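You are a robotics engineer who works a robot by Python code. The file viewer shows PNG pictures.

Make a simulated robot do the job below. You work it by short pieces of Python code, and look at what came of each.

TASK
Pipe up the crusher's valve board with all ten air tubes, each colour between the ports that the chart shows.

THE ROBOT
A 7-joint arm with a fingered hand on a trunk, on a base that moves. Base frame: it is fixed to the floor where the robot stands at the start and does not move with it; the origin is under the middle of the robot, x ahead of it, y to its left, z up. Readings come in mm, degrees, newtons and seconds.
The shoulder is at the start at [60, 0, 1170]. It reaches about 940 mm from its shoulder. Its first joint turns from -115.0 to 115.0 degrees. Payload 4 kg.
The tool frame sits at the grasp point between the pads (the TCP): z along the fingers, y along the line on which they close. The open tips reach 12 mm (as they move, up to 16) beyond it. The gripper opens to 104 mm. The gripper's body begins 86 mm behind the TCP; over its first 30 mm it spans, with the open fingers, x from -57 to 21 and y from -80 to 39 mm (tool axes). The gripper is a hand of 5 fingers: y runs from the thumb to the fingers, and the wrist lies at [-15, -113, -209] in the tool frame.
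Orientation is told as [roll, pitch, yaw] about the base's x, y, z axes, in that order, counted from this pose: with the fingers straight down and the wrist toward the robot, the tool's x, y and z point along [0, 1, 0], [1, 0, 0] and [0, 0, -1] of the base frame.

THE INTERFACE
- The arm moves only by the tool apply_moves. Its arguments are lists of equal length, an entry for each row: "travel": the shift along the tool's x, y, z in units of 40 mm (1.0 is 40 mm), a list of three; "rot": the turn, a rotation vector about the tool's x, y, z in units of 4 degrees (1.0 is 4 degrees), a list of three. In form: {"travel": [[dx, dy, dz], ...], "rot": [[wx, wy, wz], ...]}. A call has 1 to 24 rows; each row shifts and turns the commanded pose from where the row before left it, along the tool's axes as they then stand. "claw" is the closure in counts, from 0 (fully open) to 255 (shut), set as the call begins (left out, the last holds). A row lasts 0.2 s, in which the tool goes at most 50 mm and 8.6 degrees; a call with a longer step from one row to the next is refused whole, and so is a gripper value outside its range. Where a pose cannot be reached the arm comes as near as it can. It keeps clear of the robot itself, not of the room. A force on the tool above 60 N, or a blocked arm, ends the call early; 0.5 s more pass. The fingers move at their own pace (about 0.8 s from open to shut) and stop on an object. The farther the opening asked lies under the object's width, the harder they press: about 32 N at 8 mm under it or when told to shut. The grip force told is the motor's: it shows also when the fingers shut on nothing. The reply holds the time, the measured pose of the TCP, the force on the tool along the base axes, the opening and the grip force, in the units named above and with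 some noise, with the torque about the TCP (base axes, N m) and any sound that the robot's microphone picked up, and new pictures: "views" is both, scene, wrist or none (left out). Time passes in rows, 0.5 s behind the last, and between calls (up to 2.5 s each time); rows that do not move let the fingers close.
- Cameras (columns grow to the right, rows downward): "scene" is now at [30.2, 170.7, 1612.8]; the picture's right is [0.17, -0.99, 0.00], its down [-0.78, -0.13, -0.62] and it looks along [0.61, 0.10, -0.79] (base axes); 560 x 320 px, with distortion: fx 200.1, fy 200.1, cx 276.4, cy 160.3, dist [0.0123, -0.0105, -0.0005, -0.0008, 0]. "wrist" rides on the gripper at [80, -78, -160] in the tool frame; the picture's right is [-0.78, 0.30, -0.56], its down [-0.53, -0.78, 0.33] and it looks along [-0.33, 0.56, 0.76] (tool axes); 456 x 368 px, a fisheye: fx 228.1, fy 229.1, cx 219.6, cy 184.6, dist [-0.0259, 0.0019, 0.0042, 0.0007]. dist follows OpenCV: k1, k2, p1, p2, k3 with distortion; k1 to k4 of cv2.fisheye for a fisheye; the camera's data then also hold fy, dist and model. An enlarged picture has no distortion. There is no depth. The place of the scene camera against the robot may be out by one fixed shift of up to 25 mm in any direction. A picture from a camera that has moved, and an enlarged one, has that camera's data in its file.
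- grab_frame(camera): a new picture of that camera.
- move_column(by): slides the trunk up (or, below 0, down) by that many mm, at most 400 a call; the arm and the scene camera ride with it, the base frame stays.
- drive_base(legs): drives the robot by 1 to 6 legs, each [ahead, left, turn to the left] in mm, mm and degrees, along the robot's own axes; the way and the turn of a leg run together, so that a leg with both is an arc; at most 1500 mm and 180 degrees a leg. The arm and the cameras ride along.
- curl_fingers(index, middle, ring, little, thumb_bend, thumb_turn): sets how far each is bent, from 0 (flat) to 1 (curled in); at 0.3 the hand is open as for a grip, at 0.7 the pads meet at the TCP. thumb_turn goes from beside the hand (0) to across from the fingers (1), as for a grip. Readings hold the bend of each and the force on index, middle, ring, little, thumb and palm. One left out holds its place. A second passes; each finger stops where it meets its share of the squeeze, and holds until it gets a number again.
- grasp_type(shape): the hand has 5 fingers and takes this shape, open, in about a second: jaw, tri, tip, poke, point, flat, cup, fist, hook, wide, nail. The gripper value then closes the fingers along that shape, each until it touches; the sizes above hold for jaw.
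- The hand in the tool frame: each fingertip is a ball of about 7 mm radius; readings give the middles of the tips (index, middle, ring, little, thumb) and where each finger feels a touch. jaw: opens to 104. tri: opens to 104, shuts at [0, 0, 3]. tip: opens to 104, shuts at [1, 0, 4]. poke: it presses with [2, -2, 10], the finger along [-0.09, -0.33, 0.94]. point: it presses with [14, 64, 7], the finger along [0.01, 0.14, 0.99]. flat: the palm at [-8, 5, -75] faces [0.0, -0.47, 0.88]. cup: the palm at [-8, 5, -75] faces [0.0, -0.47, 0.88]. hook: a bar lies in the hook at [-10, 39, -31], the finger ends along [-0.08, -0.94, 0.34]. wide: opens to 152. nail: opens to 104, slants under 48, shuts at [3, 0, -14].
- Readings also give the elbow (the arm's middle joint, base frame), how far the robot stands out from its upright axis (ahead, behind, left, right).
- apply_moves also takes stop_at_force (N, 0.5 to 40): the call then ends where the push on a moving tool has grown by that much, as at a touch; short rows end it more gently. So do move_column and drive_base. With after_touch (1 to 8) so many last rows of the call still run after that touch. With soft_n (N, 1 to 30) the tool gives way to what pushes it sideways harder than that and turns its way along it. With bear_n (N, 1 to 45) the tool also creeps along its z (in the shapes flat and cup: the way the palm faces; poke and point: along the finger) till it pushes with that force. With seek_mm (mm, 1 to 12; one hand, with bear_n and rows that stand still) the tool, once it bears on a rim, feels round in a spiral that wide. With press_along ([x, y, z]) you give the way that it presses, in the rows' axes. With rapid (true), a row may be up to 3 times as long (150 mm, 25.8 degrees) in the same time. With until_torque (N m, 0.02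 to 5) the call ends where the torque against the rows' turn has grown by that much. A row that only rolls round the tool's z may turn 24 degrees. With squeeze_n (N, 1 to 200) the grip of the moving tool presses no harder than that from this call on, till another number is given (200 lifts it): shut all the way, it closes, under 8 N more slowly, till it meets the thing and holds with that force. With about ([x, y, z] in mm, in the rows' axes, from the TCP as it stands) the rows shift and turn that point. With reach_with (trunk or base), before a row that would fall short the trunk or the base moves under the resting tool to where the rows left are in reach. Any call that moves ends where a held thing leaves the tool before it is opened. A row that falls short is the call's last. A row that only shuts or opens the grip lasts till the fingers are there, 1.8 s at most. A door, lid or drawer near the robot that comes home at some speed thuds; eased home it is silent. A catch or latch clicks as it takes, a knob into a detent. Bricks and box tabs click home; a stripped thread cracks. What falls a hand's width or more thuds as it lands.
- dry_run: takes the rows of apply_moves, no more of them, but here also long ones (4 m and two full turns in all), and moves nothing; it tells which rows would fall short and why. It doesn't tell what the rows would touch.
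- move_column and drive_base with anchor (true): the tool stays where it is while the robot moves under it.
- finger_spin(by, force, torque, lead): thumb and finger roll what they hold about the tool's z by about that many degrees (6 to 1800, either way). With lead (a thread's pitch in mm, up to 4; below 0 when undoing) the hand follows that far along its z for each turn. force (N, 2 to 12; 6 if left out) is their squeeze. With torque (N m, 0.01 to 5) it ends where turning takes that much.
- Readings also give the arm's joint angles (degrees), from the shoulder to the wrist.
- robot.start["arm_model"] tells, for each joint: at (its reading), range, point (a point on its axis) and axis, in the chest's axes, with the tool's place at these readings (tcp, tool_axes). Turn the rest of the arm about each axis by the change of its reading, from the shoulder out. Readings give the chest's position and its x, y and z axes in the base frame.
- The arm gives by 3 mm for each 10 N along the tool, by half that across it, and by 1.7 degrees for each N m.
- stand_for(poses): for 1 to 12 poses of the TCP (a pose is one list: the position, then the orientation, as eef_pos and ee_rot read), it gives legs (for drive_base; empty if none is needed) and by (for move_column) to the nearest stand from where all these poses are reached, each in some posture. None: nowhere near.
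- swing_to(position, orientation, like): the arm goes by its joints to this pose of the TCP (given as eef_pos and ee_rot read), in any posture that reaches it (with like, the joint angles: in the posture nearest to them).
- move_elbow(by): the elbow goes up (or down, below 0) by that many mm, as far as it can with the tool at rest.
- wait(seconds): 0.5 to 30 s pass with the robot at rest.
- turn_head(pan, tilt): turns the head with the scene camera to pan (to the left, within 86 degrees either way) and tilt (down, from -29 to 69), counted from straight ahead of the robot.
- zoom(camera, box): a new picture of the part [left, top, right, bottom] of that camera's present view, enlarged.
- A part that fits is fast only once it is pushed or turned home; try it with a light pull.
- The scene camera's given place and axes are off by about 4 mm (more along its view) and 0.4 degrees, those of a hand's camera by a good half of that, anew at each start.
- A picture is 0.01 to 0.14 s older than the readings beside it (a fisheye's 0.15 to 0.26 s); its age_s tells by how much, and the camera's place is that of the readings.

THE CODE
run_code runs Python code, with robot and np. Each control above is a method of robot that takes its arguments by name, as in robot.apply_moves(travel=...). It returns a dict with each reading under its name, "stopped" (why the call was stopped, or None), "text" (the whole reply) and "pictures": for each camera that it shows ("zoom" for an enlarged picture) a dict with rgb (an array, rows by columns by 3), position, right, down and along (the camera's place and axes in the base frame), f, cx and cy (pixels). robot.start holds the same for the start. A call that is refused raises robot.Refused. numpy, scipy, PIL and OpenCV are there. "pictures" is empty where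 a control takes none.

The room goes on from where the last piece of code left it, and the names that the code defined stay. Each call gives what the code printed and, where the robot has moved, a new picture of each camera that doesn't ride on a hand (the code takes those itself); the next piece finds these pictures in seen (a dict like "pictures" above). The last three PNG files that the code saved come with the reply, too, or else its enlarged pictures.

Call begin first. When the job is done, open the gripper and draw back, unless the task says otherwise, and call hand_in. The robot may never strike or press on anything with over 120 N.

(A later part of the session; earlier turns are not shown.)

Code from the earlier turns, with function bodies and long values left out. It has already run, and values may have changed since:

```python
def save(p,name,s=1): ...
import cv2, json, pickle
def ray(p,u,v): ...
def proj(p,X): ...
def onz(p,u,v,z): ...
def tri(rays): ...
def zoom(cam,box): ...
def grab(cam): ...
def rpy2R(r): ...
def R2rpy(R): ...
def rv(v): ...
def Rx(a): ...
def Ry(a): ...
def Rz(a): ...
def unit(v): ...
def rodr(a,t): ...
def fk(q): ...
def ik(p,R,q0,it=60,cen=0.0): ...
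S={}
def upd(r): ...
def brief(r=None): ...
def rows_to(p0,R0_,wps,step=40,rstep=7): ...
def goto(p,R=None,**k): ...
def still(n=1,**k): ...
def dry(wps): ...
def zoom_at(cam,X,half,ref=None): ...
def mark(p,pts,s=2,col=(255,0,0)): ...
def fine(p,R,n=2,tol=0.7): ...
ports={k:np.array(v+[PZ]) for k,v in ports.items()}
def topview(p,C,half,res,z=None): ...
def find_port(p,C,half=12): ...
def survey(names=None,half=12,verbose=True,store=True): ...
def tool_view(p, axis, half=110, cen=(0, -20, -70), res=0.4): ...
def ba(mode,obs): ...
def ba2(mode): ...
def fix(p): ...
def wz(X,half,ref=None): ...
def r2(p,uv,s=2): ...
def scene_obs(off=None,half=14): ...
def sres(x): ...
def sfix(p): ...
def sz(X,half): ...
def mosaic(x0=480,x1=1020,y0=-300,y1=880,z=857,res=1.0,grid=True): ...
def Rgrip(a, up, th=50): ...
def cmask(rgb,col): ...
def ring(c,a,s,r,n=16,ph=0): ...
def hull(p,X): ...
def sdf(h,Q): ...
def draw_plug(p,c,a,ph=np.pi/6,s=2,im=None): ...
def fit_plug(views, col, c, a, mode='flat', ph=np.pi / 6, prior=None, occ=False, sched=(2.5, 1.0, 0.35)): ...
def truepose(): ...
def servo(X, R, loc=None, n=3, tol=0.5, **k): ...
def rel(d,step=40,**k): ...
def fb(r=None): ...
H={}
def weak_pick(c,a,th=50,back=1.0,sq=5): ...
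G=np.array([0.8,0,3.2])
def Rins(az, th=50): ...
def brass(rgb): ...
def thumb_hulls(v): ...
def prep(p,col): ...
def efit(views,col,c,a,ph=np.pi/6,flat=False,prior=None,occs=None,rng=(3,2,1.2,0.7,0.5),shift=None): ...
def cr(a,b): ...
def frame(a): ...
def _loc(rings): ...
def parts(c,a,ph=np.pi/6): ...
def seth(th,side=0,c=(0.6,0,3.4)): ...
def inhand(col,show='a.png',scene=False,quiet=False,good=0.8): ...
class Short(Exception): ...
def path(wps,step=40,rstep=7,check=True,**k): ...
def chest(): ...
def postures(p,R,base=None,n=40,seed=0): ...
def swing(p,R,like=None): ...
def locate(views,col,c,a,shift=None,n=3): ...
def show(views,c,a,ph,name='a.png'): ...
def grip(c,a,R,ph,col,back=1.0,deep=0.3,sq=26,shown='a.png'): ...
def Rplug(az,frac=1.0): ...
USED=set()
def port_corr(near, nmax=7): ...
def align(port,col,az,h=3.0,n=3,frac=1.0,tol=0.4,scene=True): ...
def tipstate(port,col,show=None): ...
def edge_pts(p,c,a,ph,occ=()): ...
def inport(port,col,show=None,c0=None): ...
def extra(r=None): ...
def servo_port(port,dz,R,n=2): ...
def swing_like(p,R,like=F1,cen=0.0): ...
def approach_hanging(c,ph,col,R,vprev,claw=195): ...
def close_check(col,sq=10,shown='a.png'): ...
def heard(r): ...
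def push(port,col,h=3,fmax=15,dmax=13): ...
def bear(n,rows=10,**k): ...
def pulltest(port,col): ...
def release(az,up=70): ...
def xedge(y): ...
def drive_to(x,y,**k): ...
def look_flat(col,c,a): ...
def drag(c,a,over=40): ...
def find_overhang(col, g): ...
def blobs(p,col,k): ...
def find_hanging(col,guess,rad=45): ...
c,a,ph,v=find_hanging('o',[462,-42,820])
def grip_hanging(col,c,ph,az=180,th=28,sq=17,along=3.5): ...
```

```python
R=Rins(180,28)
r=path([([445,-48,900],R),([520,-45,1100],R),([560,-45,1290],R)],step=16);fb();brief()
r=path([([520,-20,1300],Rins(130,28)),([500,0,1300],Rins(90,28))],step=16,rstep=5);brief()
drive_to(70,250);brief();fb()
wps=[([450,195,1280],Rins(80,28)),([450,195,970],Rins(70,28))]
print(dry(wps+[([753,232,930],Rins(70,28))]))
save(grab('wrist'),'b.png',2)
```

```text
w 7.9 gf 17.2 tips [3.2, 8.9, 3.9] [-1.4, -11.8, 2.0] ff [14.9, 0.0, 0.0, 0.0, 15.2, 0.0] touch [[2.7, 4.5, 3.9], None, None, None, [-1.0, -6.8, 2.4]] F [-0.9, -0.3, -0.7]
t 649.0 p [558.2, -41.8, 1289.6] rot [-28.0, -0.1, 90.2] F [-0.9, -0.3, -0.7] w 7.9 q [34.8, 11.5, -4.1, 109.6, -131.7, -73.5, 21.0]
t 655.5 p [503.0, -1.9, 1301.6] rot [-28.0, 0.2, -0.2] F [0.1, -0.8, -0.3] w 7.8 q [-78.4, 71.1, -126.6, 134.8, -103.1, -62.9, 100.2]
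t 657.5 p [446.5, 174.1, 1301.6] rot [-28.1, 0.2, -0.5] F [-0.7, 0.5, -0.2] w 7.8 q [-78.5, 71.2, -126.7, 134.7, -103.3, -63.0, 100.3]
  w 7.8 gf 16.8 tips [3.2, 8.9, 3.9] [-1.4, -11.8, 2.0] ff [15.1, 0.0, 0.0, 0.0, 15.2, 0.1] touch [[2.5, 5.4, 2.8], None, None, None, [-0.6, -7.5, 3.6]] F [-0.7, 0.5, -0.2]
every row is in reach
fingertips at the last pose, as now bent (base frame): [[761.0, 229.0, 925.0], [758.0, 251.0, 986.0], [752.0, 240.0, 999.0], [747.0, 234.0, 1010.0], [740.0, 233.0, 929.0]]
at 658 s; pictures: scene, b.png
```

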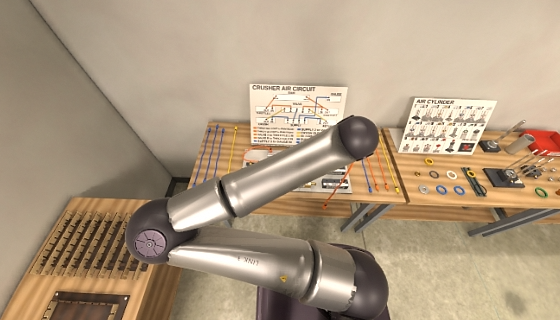

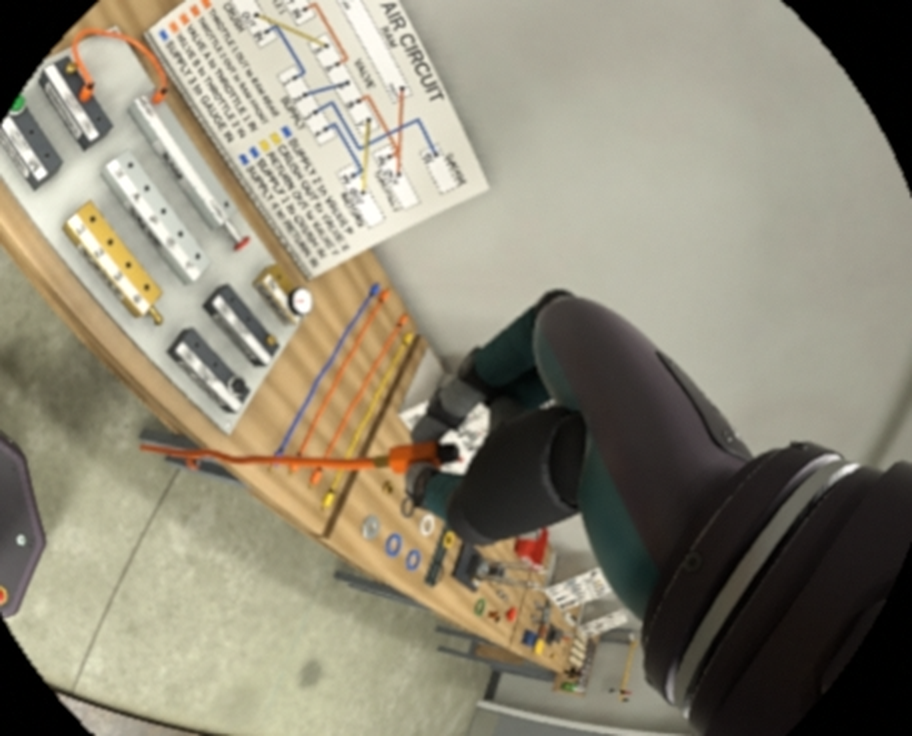

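```python
upd(robot.wait(seconds=4))
r=path([([445,195,1280],Rins(80,28)),([445,195,970],Rins(70,28))],step=16,rstep=5);brief();print(r['elbow'])
r=upd(robot.move_elbow(by=200));brief();print(r['elbow'])
P=ports['front']
r=path([([600,210,965],Rins(70,28)),(P+[-5,-2,52],Rins(72,28))],step=10,rstep=5);brief();fb();print(r['elbow']);still(2)
e=align('front','o',72);fb();save(grab('wrist'),'b.png',2)
```

```text
t 670.3 p [444.0, 195.1, 967.8] rot [-28.2, -0.4, -19.8] F [0.1, -0.1, -0.6] w 7.8 q [-82.5, 100.7, -58.2, 130.5, -54.5, -29.0, 130.9]
[173.8, 589.3, 1255.6]
t 672.9 p [444.3, 195.0, 967.9] rot [-28.2, -0.4, -19.8] F [-1.0, 0.1, 0.2] w 7.8 q [-52.6, 68.8, -34.0, 130.4, 44.1, -20.5, 6.8]
[324.2, 507.6, 1450.4]
t 680.4 p [746.0, 229.8, 944.6] rot [-27.8, 0.5, -18.1] F [-0.2, -0.3, 0.6] w 7.9 q [-42.2, 92.9, -61.3, 69.8, 41.9, 25.4, 13.2]
  w 7.9 gf 16.8 tips [2.8, 7.8, 3.4] [-3.4, -11.1, 1.2] ff [15.2, 0.0, 0.1, 0.0, 13.9, 0.1] touch [[1.5, 5.3, 2.6], None, None, None, [-1.8, -6.3, 1.9]] F [-0.2, -0.3, 0.6]
[389.0, 482.2, 1299.3]
tip-port [-15.58   0.68  26.59] tilt 18.1 th 28.5 side -17.7 q 0.77 corr [-0.1   0.06 -0.06] 6
tip-port [-0.8  -1.55  4.82] tilt 4.0 th 27.4 side -21.5 q 0.76 corr [0.28 0.25 0.24] 7
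tip-port [ 1.18 -0.11  2.83] tilt 1.7 th 27.9 side -20.1 q 0.64 corr [-0.37 -0.66 -0.02] 6
tip-port [0.15 0.03 3.03] tilt 1.6 th 27.9 side -20.2 q 0.64 corr [ 0.34 -0.1  -0.55] 7
  w 7.7 gf 16.8 tips [2.8, 7.8, 3.4] [-5.0, -11.2, 2.2] ff [15.4, 0.0, 0.0, 0.1, 15.4, 0.0] touch [[1.9, 4.8, 2.6], None, None, None, [-3.7, -5.8, 2.0]] F [-0.04, -0.06, -0.15]
at 694 s; pictures: scene, a.png, b.png
```

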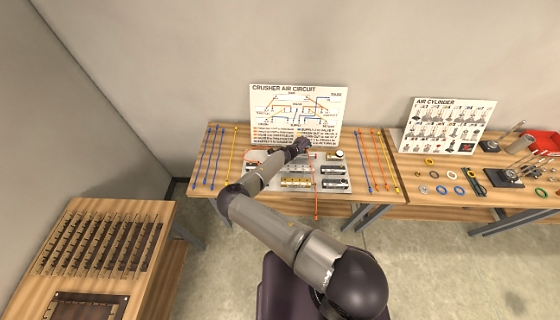

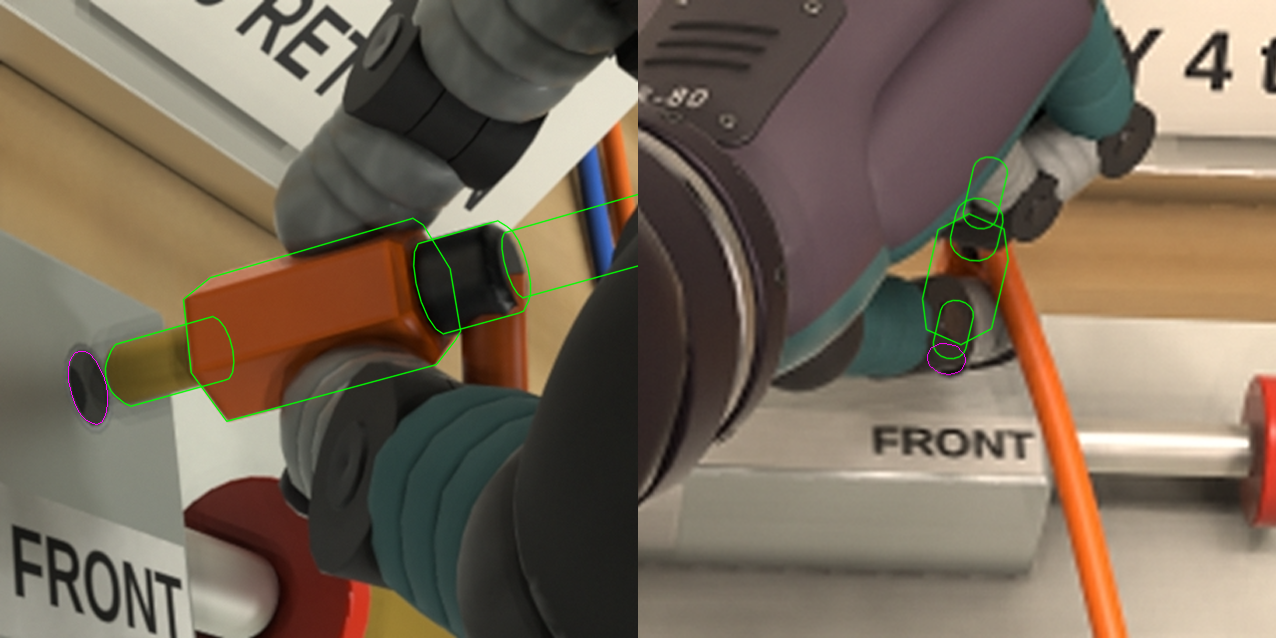

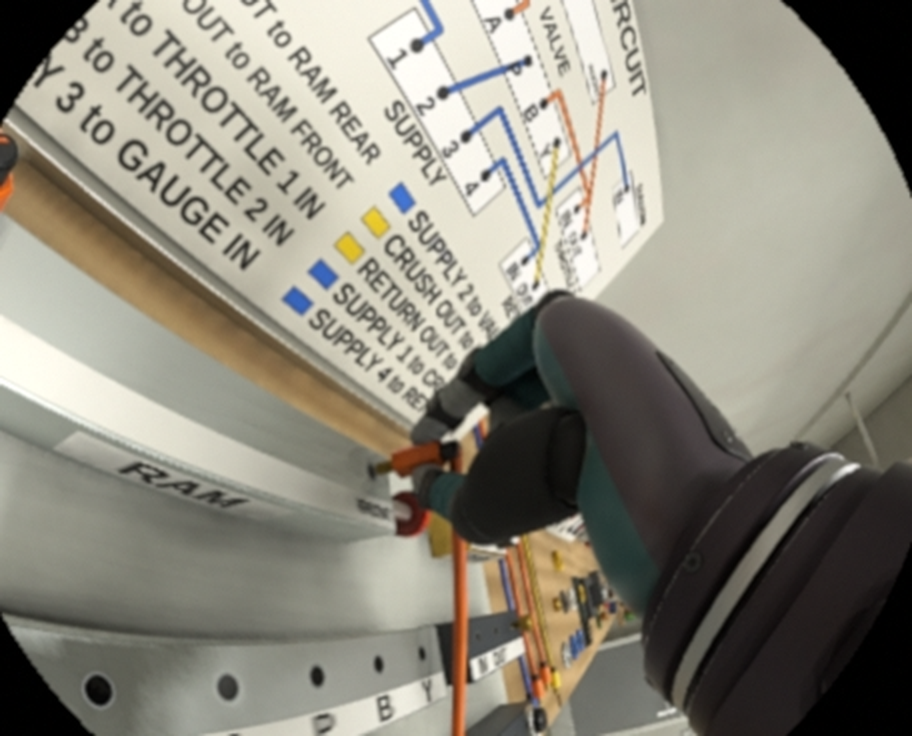

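```python
def enter(port,col,h):
    r=rel([0,0,-(h+5.5)],step=1.5,stop_at_force=6);still(2);print('entry F',S['r']['mean force'])
    gap,a=inport(port,col,'b.png',c0=17);return gap,a
def straighten(port,col,gap,a,n=2):
    for i in range(n):
        if np.hypot(a[0],a[1])<0.035:break
        d=np.clip(a[:2]*27,-2.5,2.5);rel([d[0],d[1],0],step=1);still(2);gap,a=inport(port,col,c0=gap+11)
    return gap,a
def regrip(port,col,az,gap,th=24,sq=15):
    still(3,claw=206);R=Rins(az,th);P=ports[port]
    goto(P+[0,0,gap+15]-R@G,R,step=3,rstep=3);still(1);servo_port(port,gap+15,R,3)
    r=still(5,claw=255,squeeze_n=sq);fb();return inport(port,col,'b.png',c0=gap+11)
def bear_home(port,col,n=14):
    r=bear(n,12);sn=bool(heard(r));fb();gap,a=inport(port,col,'b.png',c0=11.6 if sn else 15);return sn,gap,a
def seat(port,col,az,h):
    gap,a=enter(port,col,h)
    if gap>8.5: print('NOT IN THE HOLE');return False
    if abs(H['side'])>10: gap,a=regrip(port,col,az,gap)
    for it in range(3):
        gap,a=straighten(port,col,gap,a)
        sn,gap,a=bear_home(port,col,14+it)
        if sn or gap<1.0: print('SNAP' if sn else 'no snap heard',gap);return True
        ft=np.array(S['r']['fingertips']);rel([0,0,3],step=1.5)
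        if abs(ft[0,0]-ft[4,0])>6 or it>0: gap,a=regrip(port,col,az,gap)
    return False
ok=seat('front','o',72,e[2])
```

```text
entry F [-0.69, 0.44, 3.72]
  gap 8.5 a [ 0.02 -0.03 -1.  ] q 0.52 F [-0.69, 0.44, 3.72] G-axis [ 2.1  -0.59  1.3 ] []
  last err [ 0.38 -0.63 -0.18]
  w 7.9 gf 15.4 tips [0.5, 9.1, 3.7] [0.7, -11.4, 2.5] ff [13.7, 0.0, 0.1, 0.0, 13.6, 0.1] touch [[0.8, 5.1, 2.9], None, None, None, [1.2, -5.7, 2.3]] F [-0.11, -0.09, -0.03]
  gap 8.9 a [-0.01  0.03 -1.  ] q 0.89 F [-0.11, -0.09, -0.03] G-axis [0.88 0.09 3.97] []
  w 7.9 gf 14.8 tips [0.5, 9.1, 3.7] [-1.9, -11.1, 1.8] ff [13.5, 0.0, 0.0, 0.0, 16.4, 0.0] touch [[0.5, 6.0, 4.4], None, None, None, [-1.2, -5.7, 2.7]] F [-1.3, 0.78, 11.35]
  gap 6.5 a [-0.07 -0.03 -1.  ] q 0.81 F [-1.3, 0.78, 11.35] G-axis [ 1.65 -0.23  0.91] []
  gap 5.9 a [-0.03  0.02 -1.  ] q 0.65 F [1.43, 1.45, 7.04] G-axis [ 0.87 -0.15  2.06] []
  gap 5.9 a [-0.03  0.01 -1.  ] q 0.76 F [1.58, -0.25, 6.62] G-axis [0.89 0.11 2.15] []
  w 7.8 gf 14.9 tips [0.5, 9.1, 3.7] [-1.9, -11.1, 1.8] ff [14.9, 0.0, 0.1, 0.0, 15.8, 0.0] touch [[-0.1, 5.9, 3.6], None, None, None, [-0.7, -5.9, 2.1]] F [0.71, 0.6, 13.23]
  gap 4.5 a [-0.05 -0.   -1.  ] q 0.59 F [0.71, 0.6, 13.23] G-axis [1.   0.89 1.38] []
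  last err [-0.23  0.3  -0.8 ]
  w 7.6 gf 15.0 tips [0.2, 11.4, 3.7] [0.3, -9.9, 2.7] ff [14.0, 0.1, 0.0, 0.1, 13.7, 0.1] touch [[-0.7, 6.5, 4.5], None, None, None, [1.0, -4.8, 2.8]] F [-0.24, -0.03, -0.07]
  gap 4.4 a [-0.05 -0.01 -1.  ] q 0.84 F [-0.24, -0.03, -0.07] G-axis [-0.19  0.77  3.82] []
  gap 4.7 a [-0.01 -0.02 -1.  ] q 0.83 F [2.29, -0.37, -0.1] G-axis [-0.81  0.55  3.98] []
  w 7.9 gf 15.1 tips [0.3, 11.9, 3.8] [-1.9, -8.9, 3.0] ff [14.8, 0.1, 0.0, 0.0, 16.8, 0.1] touch [[0.2, 7.1, 3.8], None, None, None, [-1.2, -5.1, 1.9]] F [0.22, 0.76, 12.24]
  gap 0.7 a [-0.04 -0.05 -1.  ] q 0.78 F [0.22, 0.76, 12.24] G-axis [-0.42  1.22  0.8 ] ['heard: snap']
SNAP 0.7440608129639941
at 727 s; pictures: scene, b.png
```

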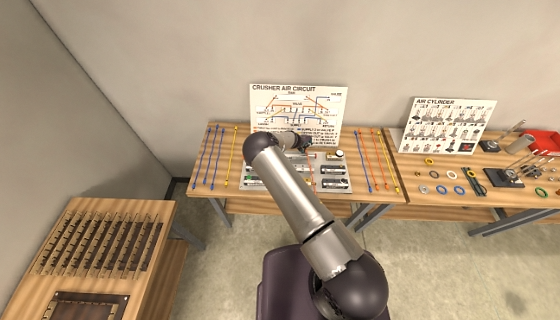

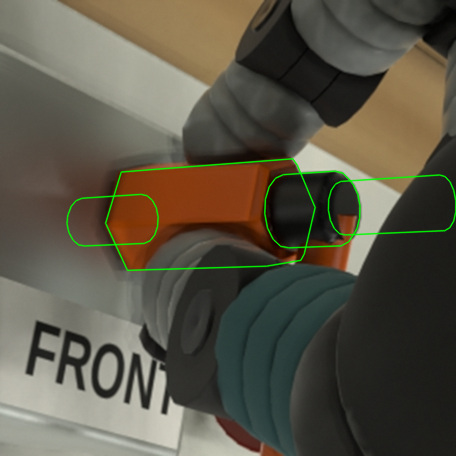

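```python
pulltest('front','o');release(72);USED.add('front')
path([([640,280,1060],Rins(90,20))],step=30)
swing_like([440,195,950],Rins(180,32));still(2);brief()
c,a,ph,v=find_hanging('o',[445,195,790],60)
```

```text
gap 0.7 a [ 0.01 -0.01 -1.  ] q 0.86 F [0.76, 0.65, -1.67] G-axis [-0.95  0.18  4.21] []
t 744.4 p [439.6, 194.4, 949.2] rot [-32.0, 0.0, 90.1] F [0.1, -0.02, -0.36] w 21.1 q [46.8, 62.7, 8.3, 124.1, -91.7, -39.6, -54.6]
plug c [437.36 186.4  772.25] a [-0.6  -0.09 -0.8 ] q [1.   0.93] shift [-0.    0.   -1.1   0.14]
at 744 s; pictures: scene, c.png
```

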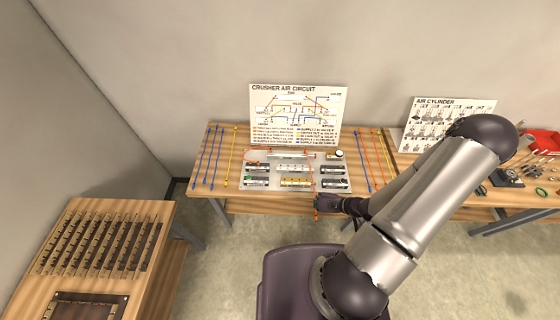

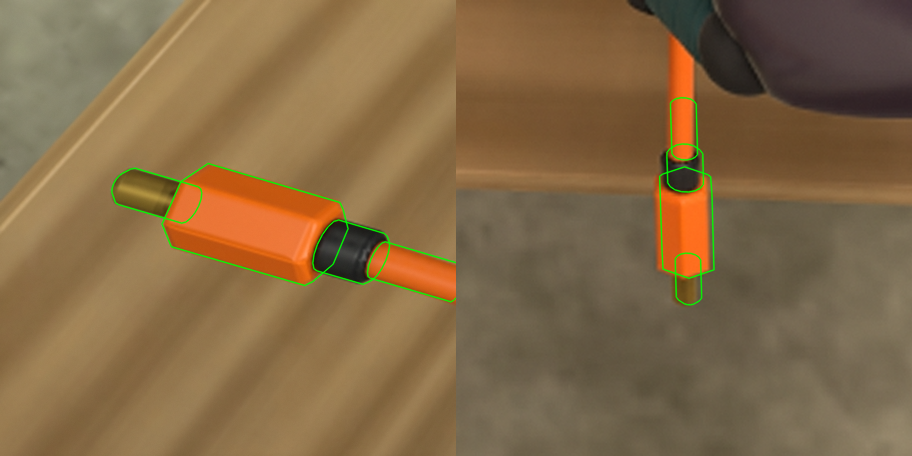

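```python
def grip_free(col,c,a,ph,th=40,sq=20,along=3.0,up=None):
    a=unit(a)
    if up is None: up=[-1,0,1]
    R=Rgrip(a,up,th);al_=R.T@a;d=R@unit(cr(al_,(0,1,0)));g=c-along*a
    still(1,claw=195)
    path([(g-35*d-10*a-R@G,R)],step=25);servo(g-15*d,R,n=1,step=12)
    for it in range(3):
        err=servo(g,R,step=6)-g
        H.update(c=G+along*al_,a=al_,ph=ph if it==0 else H['ph'])
        al,off=close_check(col,10,'c.png');gf=S['r']['gripper_force']
        if abs(off+0.4)<1.7 and 1.2<al<5.5 and gf>7.5:break
        if it==2:print('NOT CENTRED');return False
        still(3,claw=200);g=g+err+d*np.clip(off+0.4,-3,3)*0.8-a*np.clip(along-al,-4,4)
    still(2,squeeze_n=sq);return True
def Rpitch(az,pitch,th):
    # plug points toward azimuth az, pitch degrees below level; hand on its upper side
    e=np.array([np.cos(np.radians(az)),np.sin(np.radians(az)),0]);p=np.radians(pitch)
    return Rgrip(e*np.cos(p)-np.array([0,0,1])*np.sin(p),e*np.sin(p)+np.array([0,0,1])*np.cos(p),th)
grip_free('o',c,a,ph,th=38);fb()
```

```text
w 0.2 gf 10.1 tips [3.6, 2.7, 4.2] [-0.9, -4.6, 2.8] ff [0.1, 0.1, 0.0, 0.0, 0.0, 0.1] touch None F [-0.16, 0.01, 0.24]
inhand c [-1.25 -1.02  5.67] theta 133.2 side 1.3 along -3.4 off -0.2 world a [-0.75  0.02  0.66] tip [424.96 186.08 785.47] q 0.10
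  w 0.0 gf 9.5 tips [1.9, 6.8, 4.8] [-1.5, -2.4, 4.0] ff [0.0, 0.0, 0.1, 0.1, 0.0, 0.0] touch None F [-0.23, -0.02, 0.04]
inhand c [-3.29  3.03  7.39] theta 131.6 side -10.1 along -4.7 off -0.1 world a [-0.74 -0.18  0.65] tip [429.51 185.69 786.25] q 0.08
  w 0.1 gf 9.8 tips [9.2, -4.1, 1.5] [-1.6, 2.2, 0.0] ff [0.1, 0.0, 0.1, 0.1, 0.0, 0.0] touch None F [-0.04, 0.01, 0.17]
inhand c [ 3.31 -0.84  0.17] theta 39.7 side -8.8 along -0.8 off 0.0 world a [-0.6  -0.25 -0.76] tip [427.43 181.42 765.69] q 0.05
NOT CENTRED
  w 0.1 gf 9.8 tips [9.2, -4.1, 1.5] [-1.6, 2.2, 0.0] ff [0.1, 0.0, 0.1, 0.1, 0.0, 0.0] touch None F [-0.04, 0.01, 0.17]
at 772 s; pictures: scene, c.png
```

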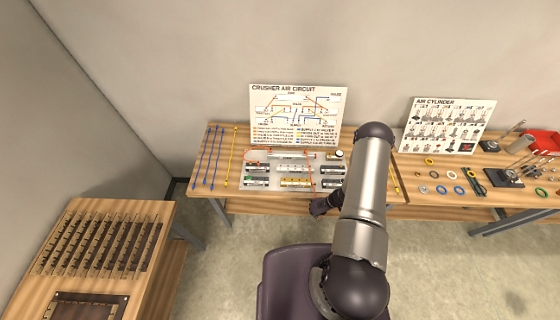

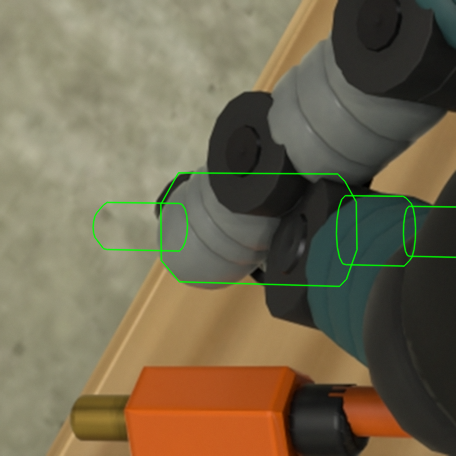

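```python
still(3,claw=195);save(sz(S['p']+[30,0,30],20),'a.png',2)
path([(S['p']+[-35,0,30],S['R'])],step=10);path([([440,195,950],Rins(180,32))],step=25);upd(robot.wait(seconds=2))
c,a,ph,v=find_hanging('o',[440,186,775],50)
```

```text
plug c [435.04 183.   772.68] a [-0.61 -0.11 -0.79] q [0.99 0.89] shift [-0.   -0.   -0.1  -0.68]
at 782 s; pictures: scene, a.png, c.png
```

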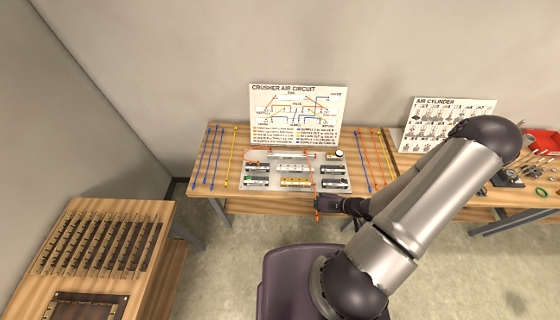

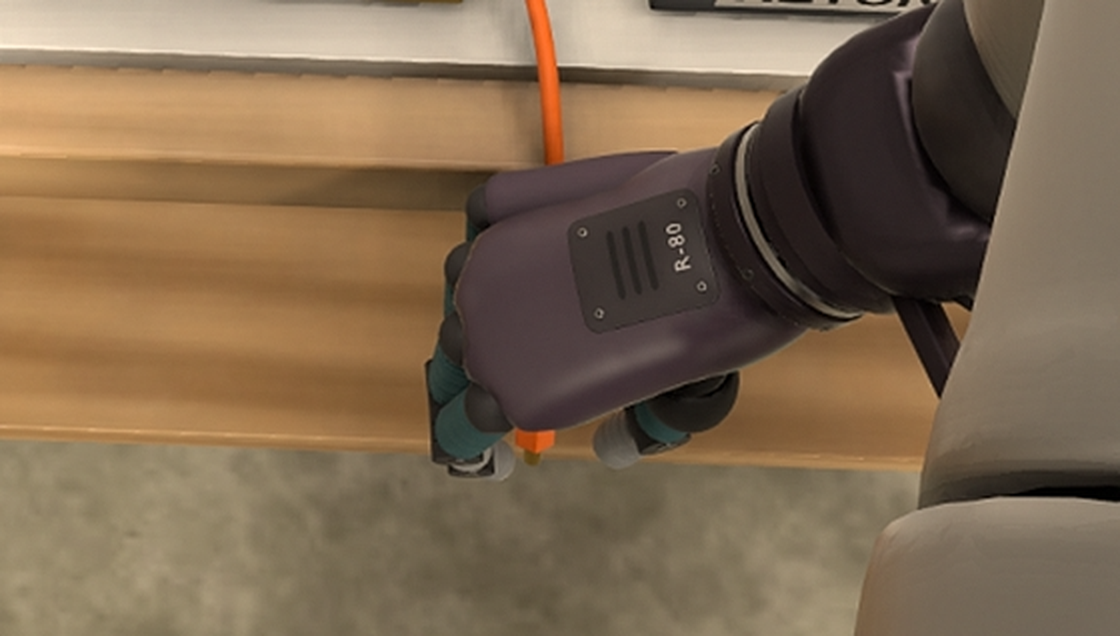

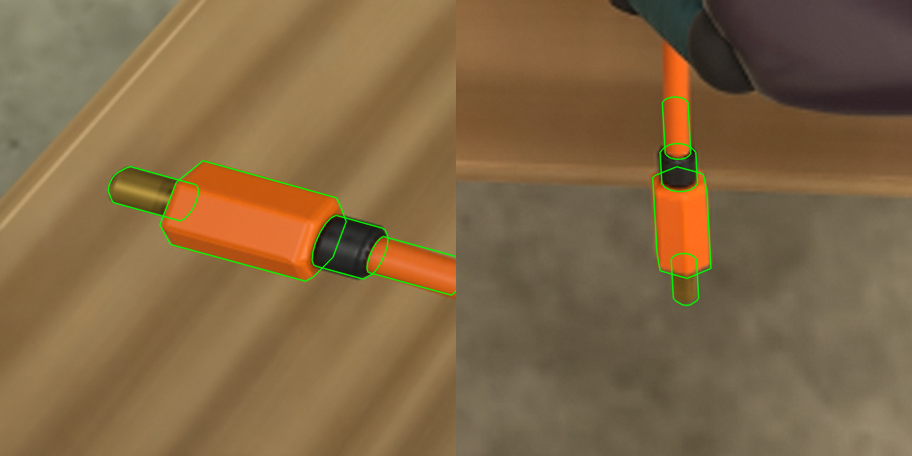

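```python
def grip_free(col,c,a,ph,th=50,sq=20,along=3.0,up=None):
    a=unit(a)
    if up is None: up=[-1,0,1]
    R=Rgrip(a,up,th);al_=R.T@a;d=R@unit(cr(al_,(0,1,0)));g=c-along*a
    still(1,claw=195)
    path([(g-35*d-R@G,R)],step=25);servo(g-15*d,R,n=1,step=12)
    for it in range(3):
        err=servo(g,R,step=6)-g
        v=wz(g+along*a,32);o=efit([v],col,g+along*a,a,ph,occs=[thumb_hulls(v)],prior=lambda cc,aa:(cc-c)/2.0,rng=(4,2,1,0.5))
        print('  before closing: plug moved',S['tR'].T@(o[0]-c),'q',o[3]);show([v],*o[:3],name='b.png')
        if o[3][0]<0.6 or np.linalg.norm(o[0]-c)>6: print('PLUG NOT WHERE EXPECTED');return False
        H.update(c=G+along*al_,a=al_,ph=o[2])
        r=still(5,claw=255,squeeze_n=10)
        if r['finger forces'][0]<1: fb();still(3,claw=195);print('EMPTY');return False
        al,off=close_check(col,10,'c.png');gf=S['r']['gripper_force']
        if abs(off+0.4)<1.7 and 1.2<al<5.5 and gf>7.5:break
        if it==2:print('NOT CENTRED');return False
        still(3,claw=200);g=g+err+d*np.clip(off+0.4,-3,3)*0.8-a*np.clip(along-al,-4,4)
    still(2,squeeze_n=sq);return True
grip_free('o',c,a,ph,th=50);fb()
```

```text
before closing: plug moved [ 0.29 -0.49 -1.34] q [0.970370352268219]
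  w 11.3 gf 10.9 tips [1.7, 9.8, 3.6] [1.2, -13.2, 1.6] ff [7.9, 0.1, 0.1, 0.0, 8.8, 0.1] touch [[0.0, 6.2, 4.2], None, None, None, [0.0, -8.5, 3.1]] F [-0.09, -0.1, 0.13]
inhand c [ 2.29 -1.59  3.89] theta 50.3 side -1.0 along 1.5 off 0.5 world a [-0.6  -0.13 -0.79] tip [421.5  179.25 756.8 ] q 0.82
STOPPED: stopped in row 2: the held thing left the tool; the commanded pose is now the measured one
  w 0.1 gf 2.9 tips [2.2, 6.0, 4.2] [-0.9, -7.6, 3.2] ff [0.0, 0.0, 0.0, 0.0, 0.0, 0.0] touch None F [-0.07, -0.04, 0.32]
at 793 s; pictures: scene, b.png, c.png
```

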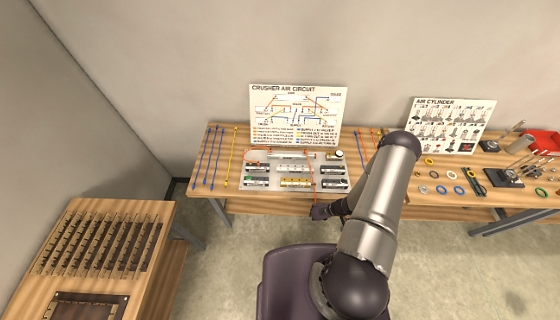

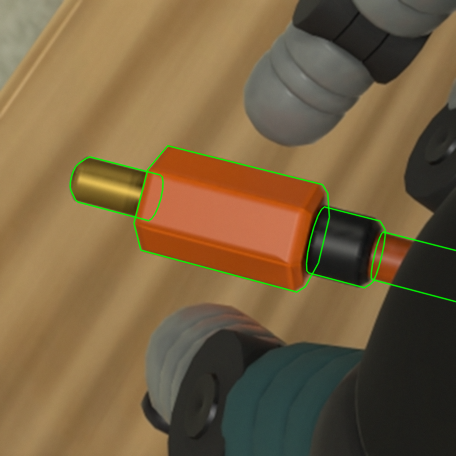

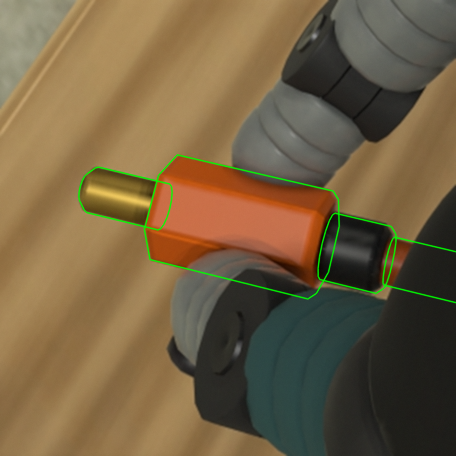

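```python
def flat_up(a,ph,up,bias=0):
    u,w=frame(unit(a));up=unit(np.array(up,float)-a*np.dot(up,a));an=np.arctan2(up@w,up@u)
    dl=(ph-an+np.pi/6-np.radians(bias))%(np.pi/3)-np.pi/6+np.radians(bias);an+=dl
    print('  roll to flats %.0f'%np.degrees(dl));return np.cos(an)*u+np.sin(an)*w
still(3,claw=195)
path([(S['p']+[-35,0,30],S['R'])],step=10);path([([440,195,950],Rins(180,32))],step=25);upd(robot.wait(seconds=3))
c,a,ph,v=find_hanging('o',[440,186,775],50)
up=flat_up(a,ph,[-1,0,1]);print(up,np.degrees(ph))
grip_free('o',c,a,ph,th=50,up=up);fb()
```

```text
plug c [435.43 187.75 772.77] a [-0.6  -0.1  -0.79] q [1.  0.9] shift [-0.   -0.    0.19  0.12]
  roll to flats -6
[-0.8   0.1   0.59] -163.20826311515842
  before closing: plug moved [ 0.33 -0.56  1.16] q [0.9650349617004395]
  w 9.0 gf 10.4 tips [0.9, 7.9, 3.4] [0.6, -14.6, 3.1] ff [8.6, 0.0, 0.1, 0.0, 8.6, 0.0] touch [[2.0, 4.2, 2.7], None, None, None, [-1.3, -9.9, 3.5]] F [0.19, -0.08, -0.03]
inhand c [ 3.83 -3.42  5.81] theta 50.5 side -3.7 along 4.0 off 0.0 world a [-0.61 -0.16 -0.78] tip [421.64 180.64 755.76] q 0.98
  w 7.4 gf 20.0 tips [0.9, 7.9, 3.4] [0.1, -13.2, 2.5] ff [18.1, 0.1, 0.1, 0.0, 18.2, 0.0] touch [[0.6, 4.0, 3.2], None, None, None, [0.1, -8.1, 2.7]] F [-0.15, 0.07, -0.02]
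at 811 s; pictures: scene, b.png, c.png
```

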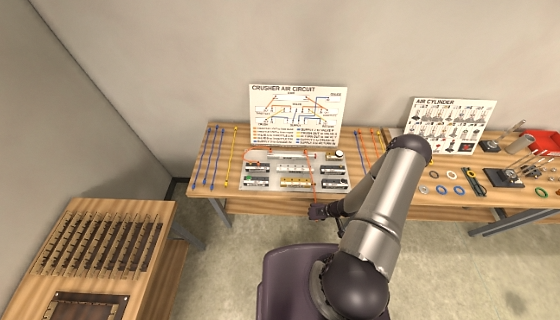

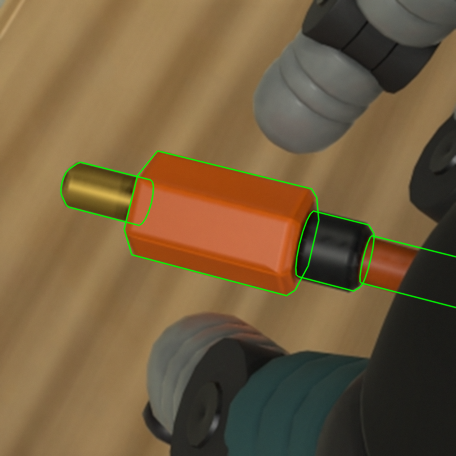

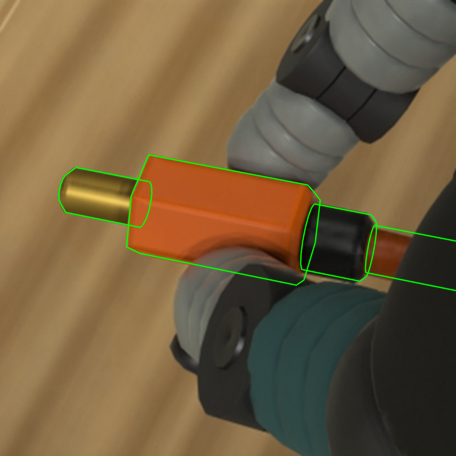

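```python
wps=[([430,183,860],Rpitch(187,40,50)),([470,165,930],Rpitch(195,55,50)),([540,135,960],Rpitch(205,75,50)),([620,105,955],Rpitch(215,90,50)),([655,97,940],Rpitch(215,90,50))]
print(dry(wps))
r=path(wps[:3],step=10,rstep=4);fb();brief();inhand('o','c.png');save(sz([640,170,930],35),'a.png',2)
```

```text
every row is in reach
fingertips at the last pose, as now bent (base frame): [[654.0, 106.0, 935.0], [626.0, 74.0, 982.0], [632.0, 75.0, 999.0], [636.0, 77.0, 1012.0], [665.0, 88.0, 937.0]]
  w 6.4 gf 19.7 tips [0.9, 7.9, 3.4] [0.8, -13.0, 2.4] ff [18.1, 0.0, 0.0, 0.1, 17.9, 0.0] touch [[1.4, 4.2, 3.3], None, None, None, [0.1, -8.5, 3.4]] F [-0.1, -0.1, -0.3]
t 817.2 p [541.3, 134.7, 960.3] rot [-34.7, -0.2, 115.0] F [-0.1, -0.1, -0.3] w 6.4 q [34.1, 65.7, -1.8, 92.7, -125.3, -61.3, -27.0]
inhand c [ 4.51 -2.42  5.25] theta 51.0 side -2.8 along 4.3 off -0.5 world a [-0.23 -0.16 -0.96] tip [537.32 128.77 931.17] q 0.85
at 818 s; pictures: scene, c.png, a.png
```

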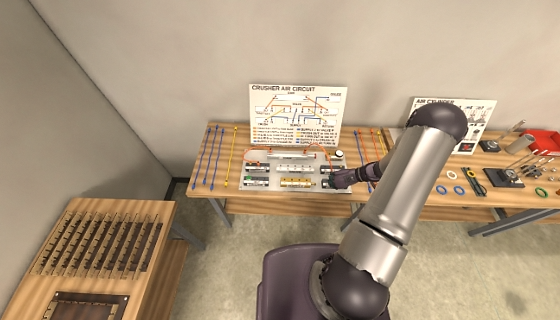

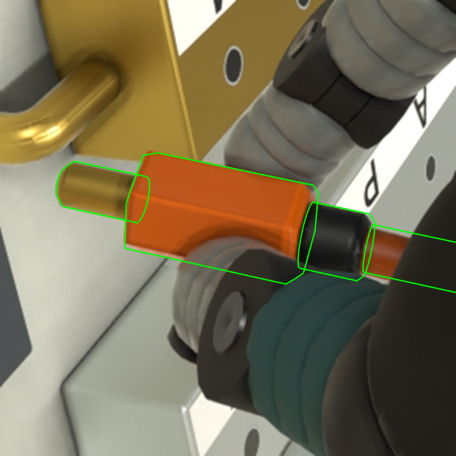

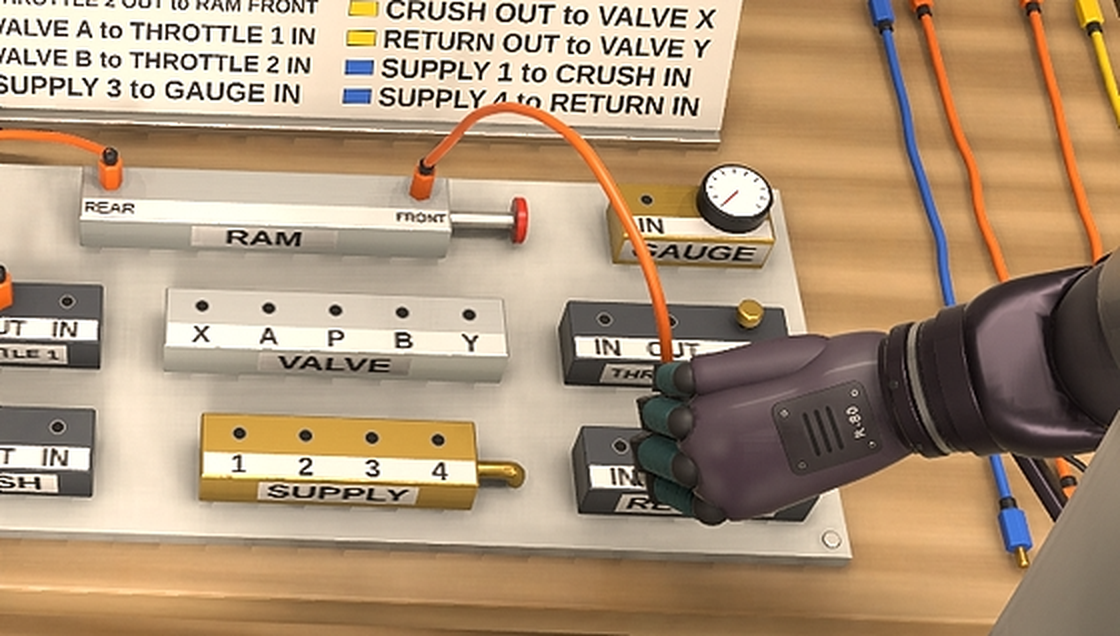

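```python
def enter(port,col,h):
    r=rel([0,0,-(h+7.0)],step=1.5,stop_at_force=9);still(2);print('entry F',S['r']['mean force'])
    gap,a=inport(port,col,'b.png',c0=17.5);return gap,a
def seat(port,col,az,h,th=24,sq=16):
    gap,a=enter(port,col,h)
    if gap>9.3: print('NOT IN THE HOLE');return False
    for it in range(4):
        gap,a=straighten(port,col,gap,a)
        if it==0 and abs(H['side'])>12:
            bear(9,6);gap,a=inport(port,col,c0=gap+10);rel([0,0,2],step=1.5);gap,a=regrip(port,col,az,gap,th,sq);gap,a=straighten(port,col,gap,a)
        sn,gap,a=bear_home(port,col,17)
        if sn or gap<1.0: print('SNAP' if sn else 'no snap heard',gap);return True
        ft=np.array(S['r']['fingertips']);rel([0,0,3],step=1.5)
        if abs(ft[0,0]-ft[4,0])>6 or it==1: gap,a=regrip(port,col,az,gap,th,sq)
        else: still(2);gap,a=inport(port,col,c0=gap+11)
    return False
r=path(wps[3:],step=8,rstep=4);still(2)
e=align('T2out','o',215);fb()
if np.linalg.norm(e[:2])<1.3 and H['q']>0.6: ok=seat('T2out','o',215,e[2],th=48)
```

```text
tip-port [-2.78 -1.29 16.94] tilt 6.1 th 51.8 side -5.9 q 0.97 corr [0.26 0.42 0.06] 7
tip-port [-0.38 -1.58  6.19] tilt 0.2 th 51.5 side -5.6 q 0.96 corr [-0.44  0.31  0.24] 7
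tip-port [0.1  0.28 2.76] tilt 2.8 th 49.1 side -4.5 q 0.92 corr [-0.86  0.24 -0.07] 7
  w 7.2 gf 20.6 tips [2.2, 7.7, 4.3] [1.3, -12.7, 2.3] ff [17.9, 0.1, 0.1, 0.1, 17.8, 0.0] touch [[2.5, 4.9, 2.9], None, None, None, [-0.3, -7.8, 3.0]] F [0.1, 0.12, 0.09]
entry F [-0.41, -0.4, 5.55]
  gap 5.7 a [-0.01 -0.03 -1.  ] q 0.95 F [-0.41, -0.4, 5.55] G-axis [-1.18  1.37  3.82] []
  w 7.3 gf 20.1 tips [0.4, 8.7, 4.6] [-1.0, -11.8, 1.9] ff [19.3, 0.0, 0.1, 0.0, 19.5, 0.1] touch [[1.1, 5.6, 2.5], None, None, None, [-1.0, -7.2, 2.2]] F [-1.66, -0.82, 11.88]
  gap -0.5 a [-0.04 -0.07 -1.  ] q 0.81 F [-1.66, -0.82, 11.88] G-axis [-1.66  0.14  3.04] ['heard: snap']
SNAP -0.5491391984411393
at 830 s; pictures: scene, a.png, b.png
```

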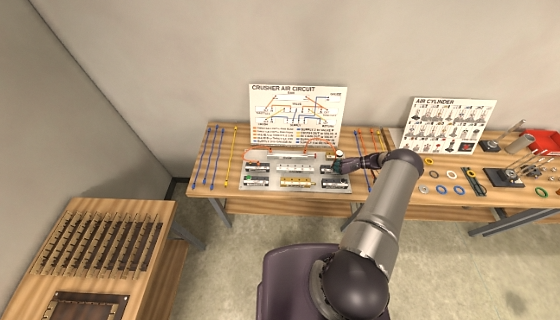

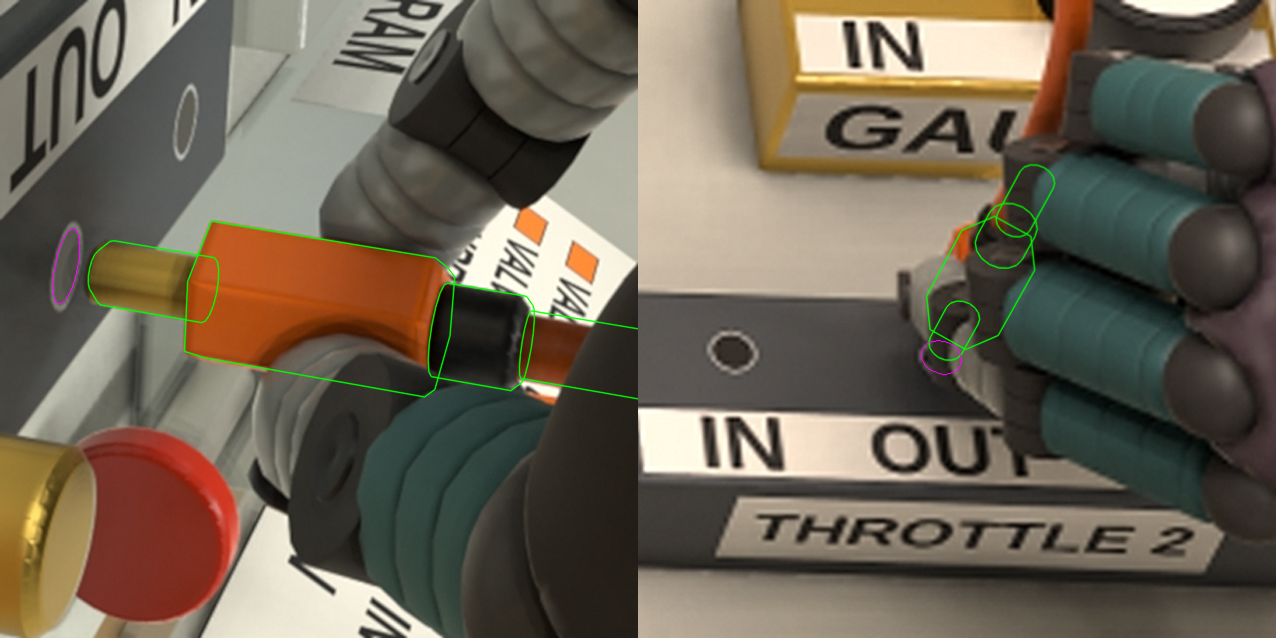

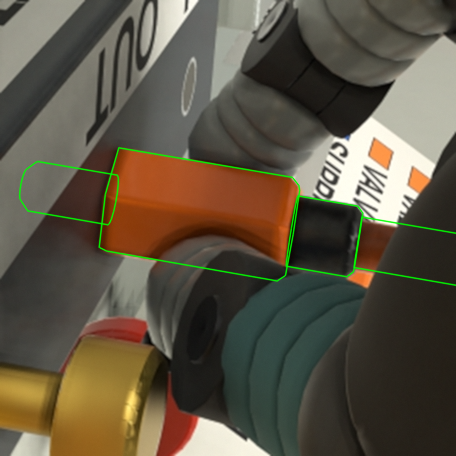

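```python
def release(az,up=70,out=45):
    r=still(4,claw=208);e=np.array([np.cos(np.radians(az)),np.sin(np.radians(az)),0])
    p=S['p'];return path([(p+16*e+[0,0,12],S['R']),(p+out*e+[0,0,up],S['R'])],step=10)
pulltest('T2out','o');release(215,60,70);USED.add('T2out')
path([([520,-60,1020],Rins(190,25))],step=30);still(1);brief()
save(sz([680,280,900],42),'a.png',2)
```

```text
gap -0.4 a [-0.03 -0.04 -1.  ] q 0.84 F [1.0, -2.77, -3.94] G-axis [-1.24  1.96  6.02] []
t 842.8 p [520.7, -59.2, 1022.9] rot [-24.9, 0.2, 99.7] F [0.26, 0.31, -0.14] w 20.0 q [42.6, 63.9, -14.9, 74.8, -130.3, -78.9, -7.6]
at 843 s; pictures: scene, a.png
```

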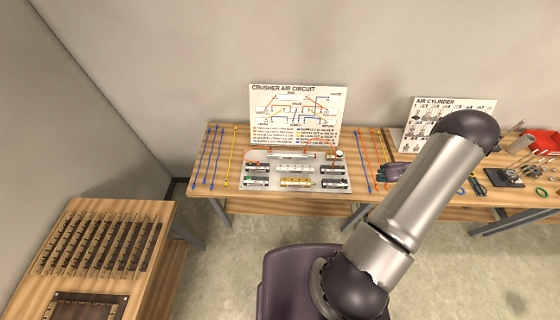

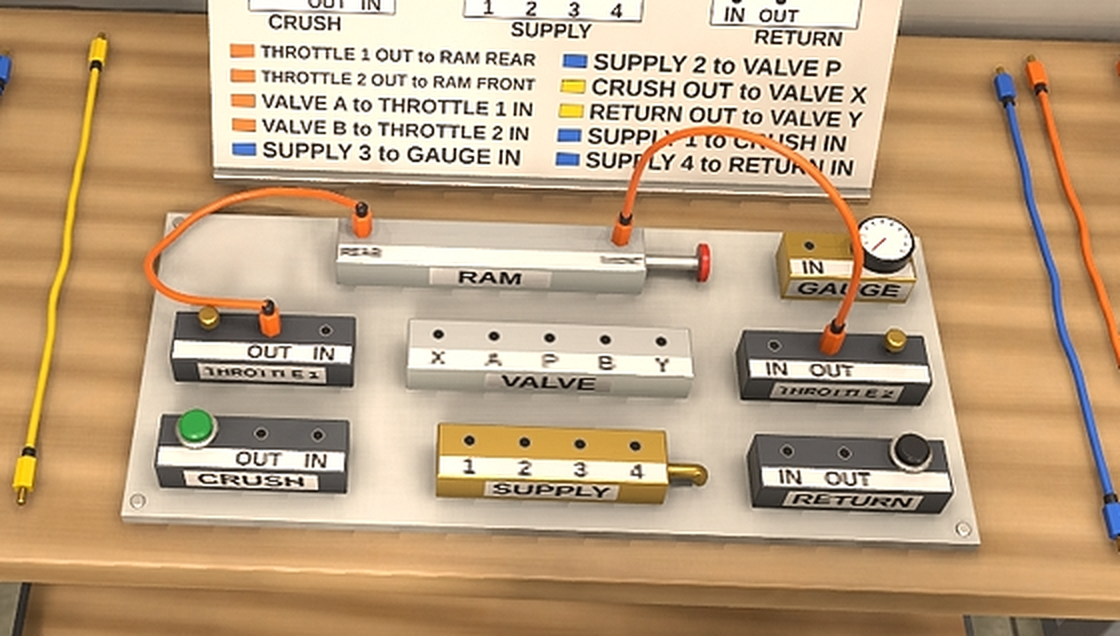

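```python
def stage1a(col,c0,base):
    path([(np.r_[S['p'][:2],max(S['p'][2],1120)],S['R'])],step=30)
    drive_to(*base)
    swing_like([c0[0]+20,c0[1],1080],rpy2R([0,0,90]),[20,55,-10,95,-125,-60,20])
    c,a=look_flat(col,c0,[-1,0,0])
    g=drag(c,a,42);upd(robot.wait(seconds=1))
    o=find_overhang(col,g+[5,0,0]);return o
def stage1b(col,o):
    c,a,ph=o[:3];R=Rgrip(a,[0,0,1],48);al=R.T@a;d=R@unit(cr(al,(0,1,0)));g=c-1.0*a+0.8*d
    print(servo(g,R,step=4)-g,S['r']['mean force'])
    H.update(c=G+al,a=al,ph=ph);along,off=close_check(col,12,'b.png')
    return off
o=stage1a('o',[561,-122,856],(125,0))
```

```text
(array([ 562.65, -121.06,  856.  ]), array([-1.  ,  0.01,  0.  ]), np.float64(0.41793371541124846), [0.9766255021095276])
G [0.6  0.77 3.23] F [-1.09, -0.35, 7.02]
  w 7.3 gf 9.0 tips [1.4, 10.1, 3.4] [1.8, -10.4, 3.5] ff [10.4, 0.0, 0.1, 0.0, 8.7, 0.1] touch [[-1.3, 7.3, 7.1], None, None, None, [-0.5, -7.0, 5.0]] F [0.25, -0.21, 7.42]
  w 7.6 gf 3.5 tips [1.4, 10.1, 3.4] [0.5, -10.4, 2.9] ff [3.0, 0.0, 0.1, 0.0, 3.0, 0.1] touch [[-1.6, 6.0, 6.0], None, None, None, [-1.8, -5.6, 6.3]] F [0.36, -0.12, 0.13]
STOPPED: stopped in row 19: the held thing left the tool; the commanded pose is now the measured one
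  w 0.0 gf 8.7 tips [1.9, 4.6, 4.3] [0.4, -3.6, 3.3] ff [0.1, 0.0, 0.0, 0.0, 0.0, 0.0] touch None F [0.7, 0.3, 0.1]
Traceback (most recent call last):
  File "code102", line 14, in <module>
    o=stage1a('o',[561,-122,856],(125,0))
  File "code102", line 8, in stage1a
    o=find_overhang(col,g+[5,0,0]);return o
  File "code80", line 5, in find_overhang
    prep(v,col);m=cv2.erode((v['_m']['sleeve']>0.5).astype(np.uint8),np.ones((25,25),np.uint8));n,lab,st,cen=cv2.connectedComponentsWithStats(m);i=1+st[1:,4].argmax()
                                                                                                                                                     ~~~~~~~~~~~~~~~^^
ValueError: attempt to get argmax of an empty sequence
at 869 s; pictures: scene, c.png
```

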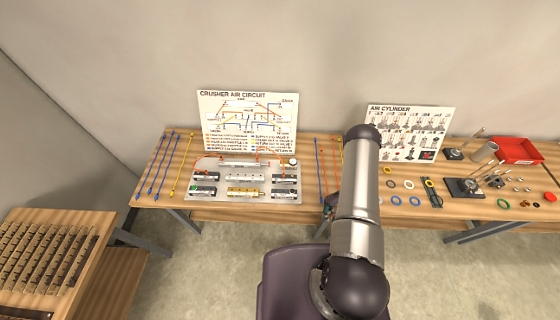

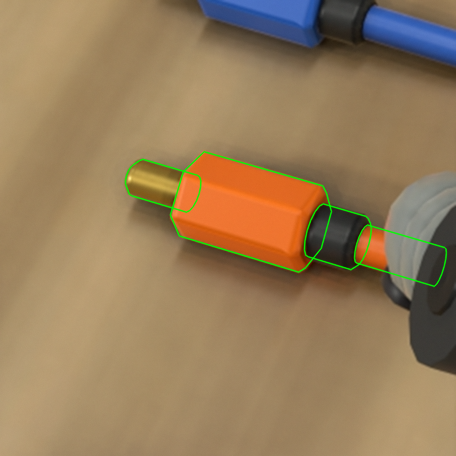

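```python
brief();save(grab('wrist'),'a.png',2);save(sz(S['p'],22),'b.png',2)
```

```text
t 869.3 p [455.9, -118.6, 862.9] rot [39.9, -0.1, 89.5] F [-0.05, -0.05, -0.23] w 25.3 q [15.7, 88.3, -18.8, 73.1, -141.1, -78.3, 49.7]
at 869 s; pictures: a.png, b.png
```

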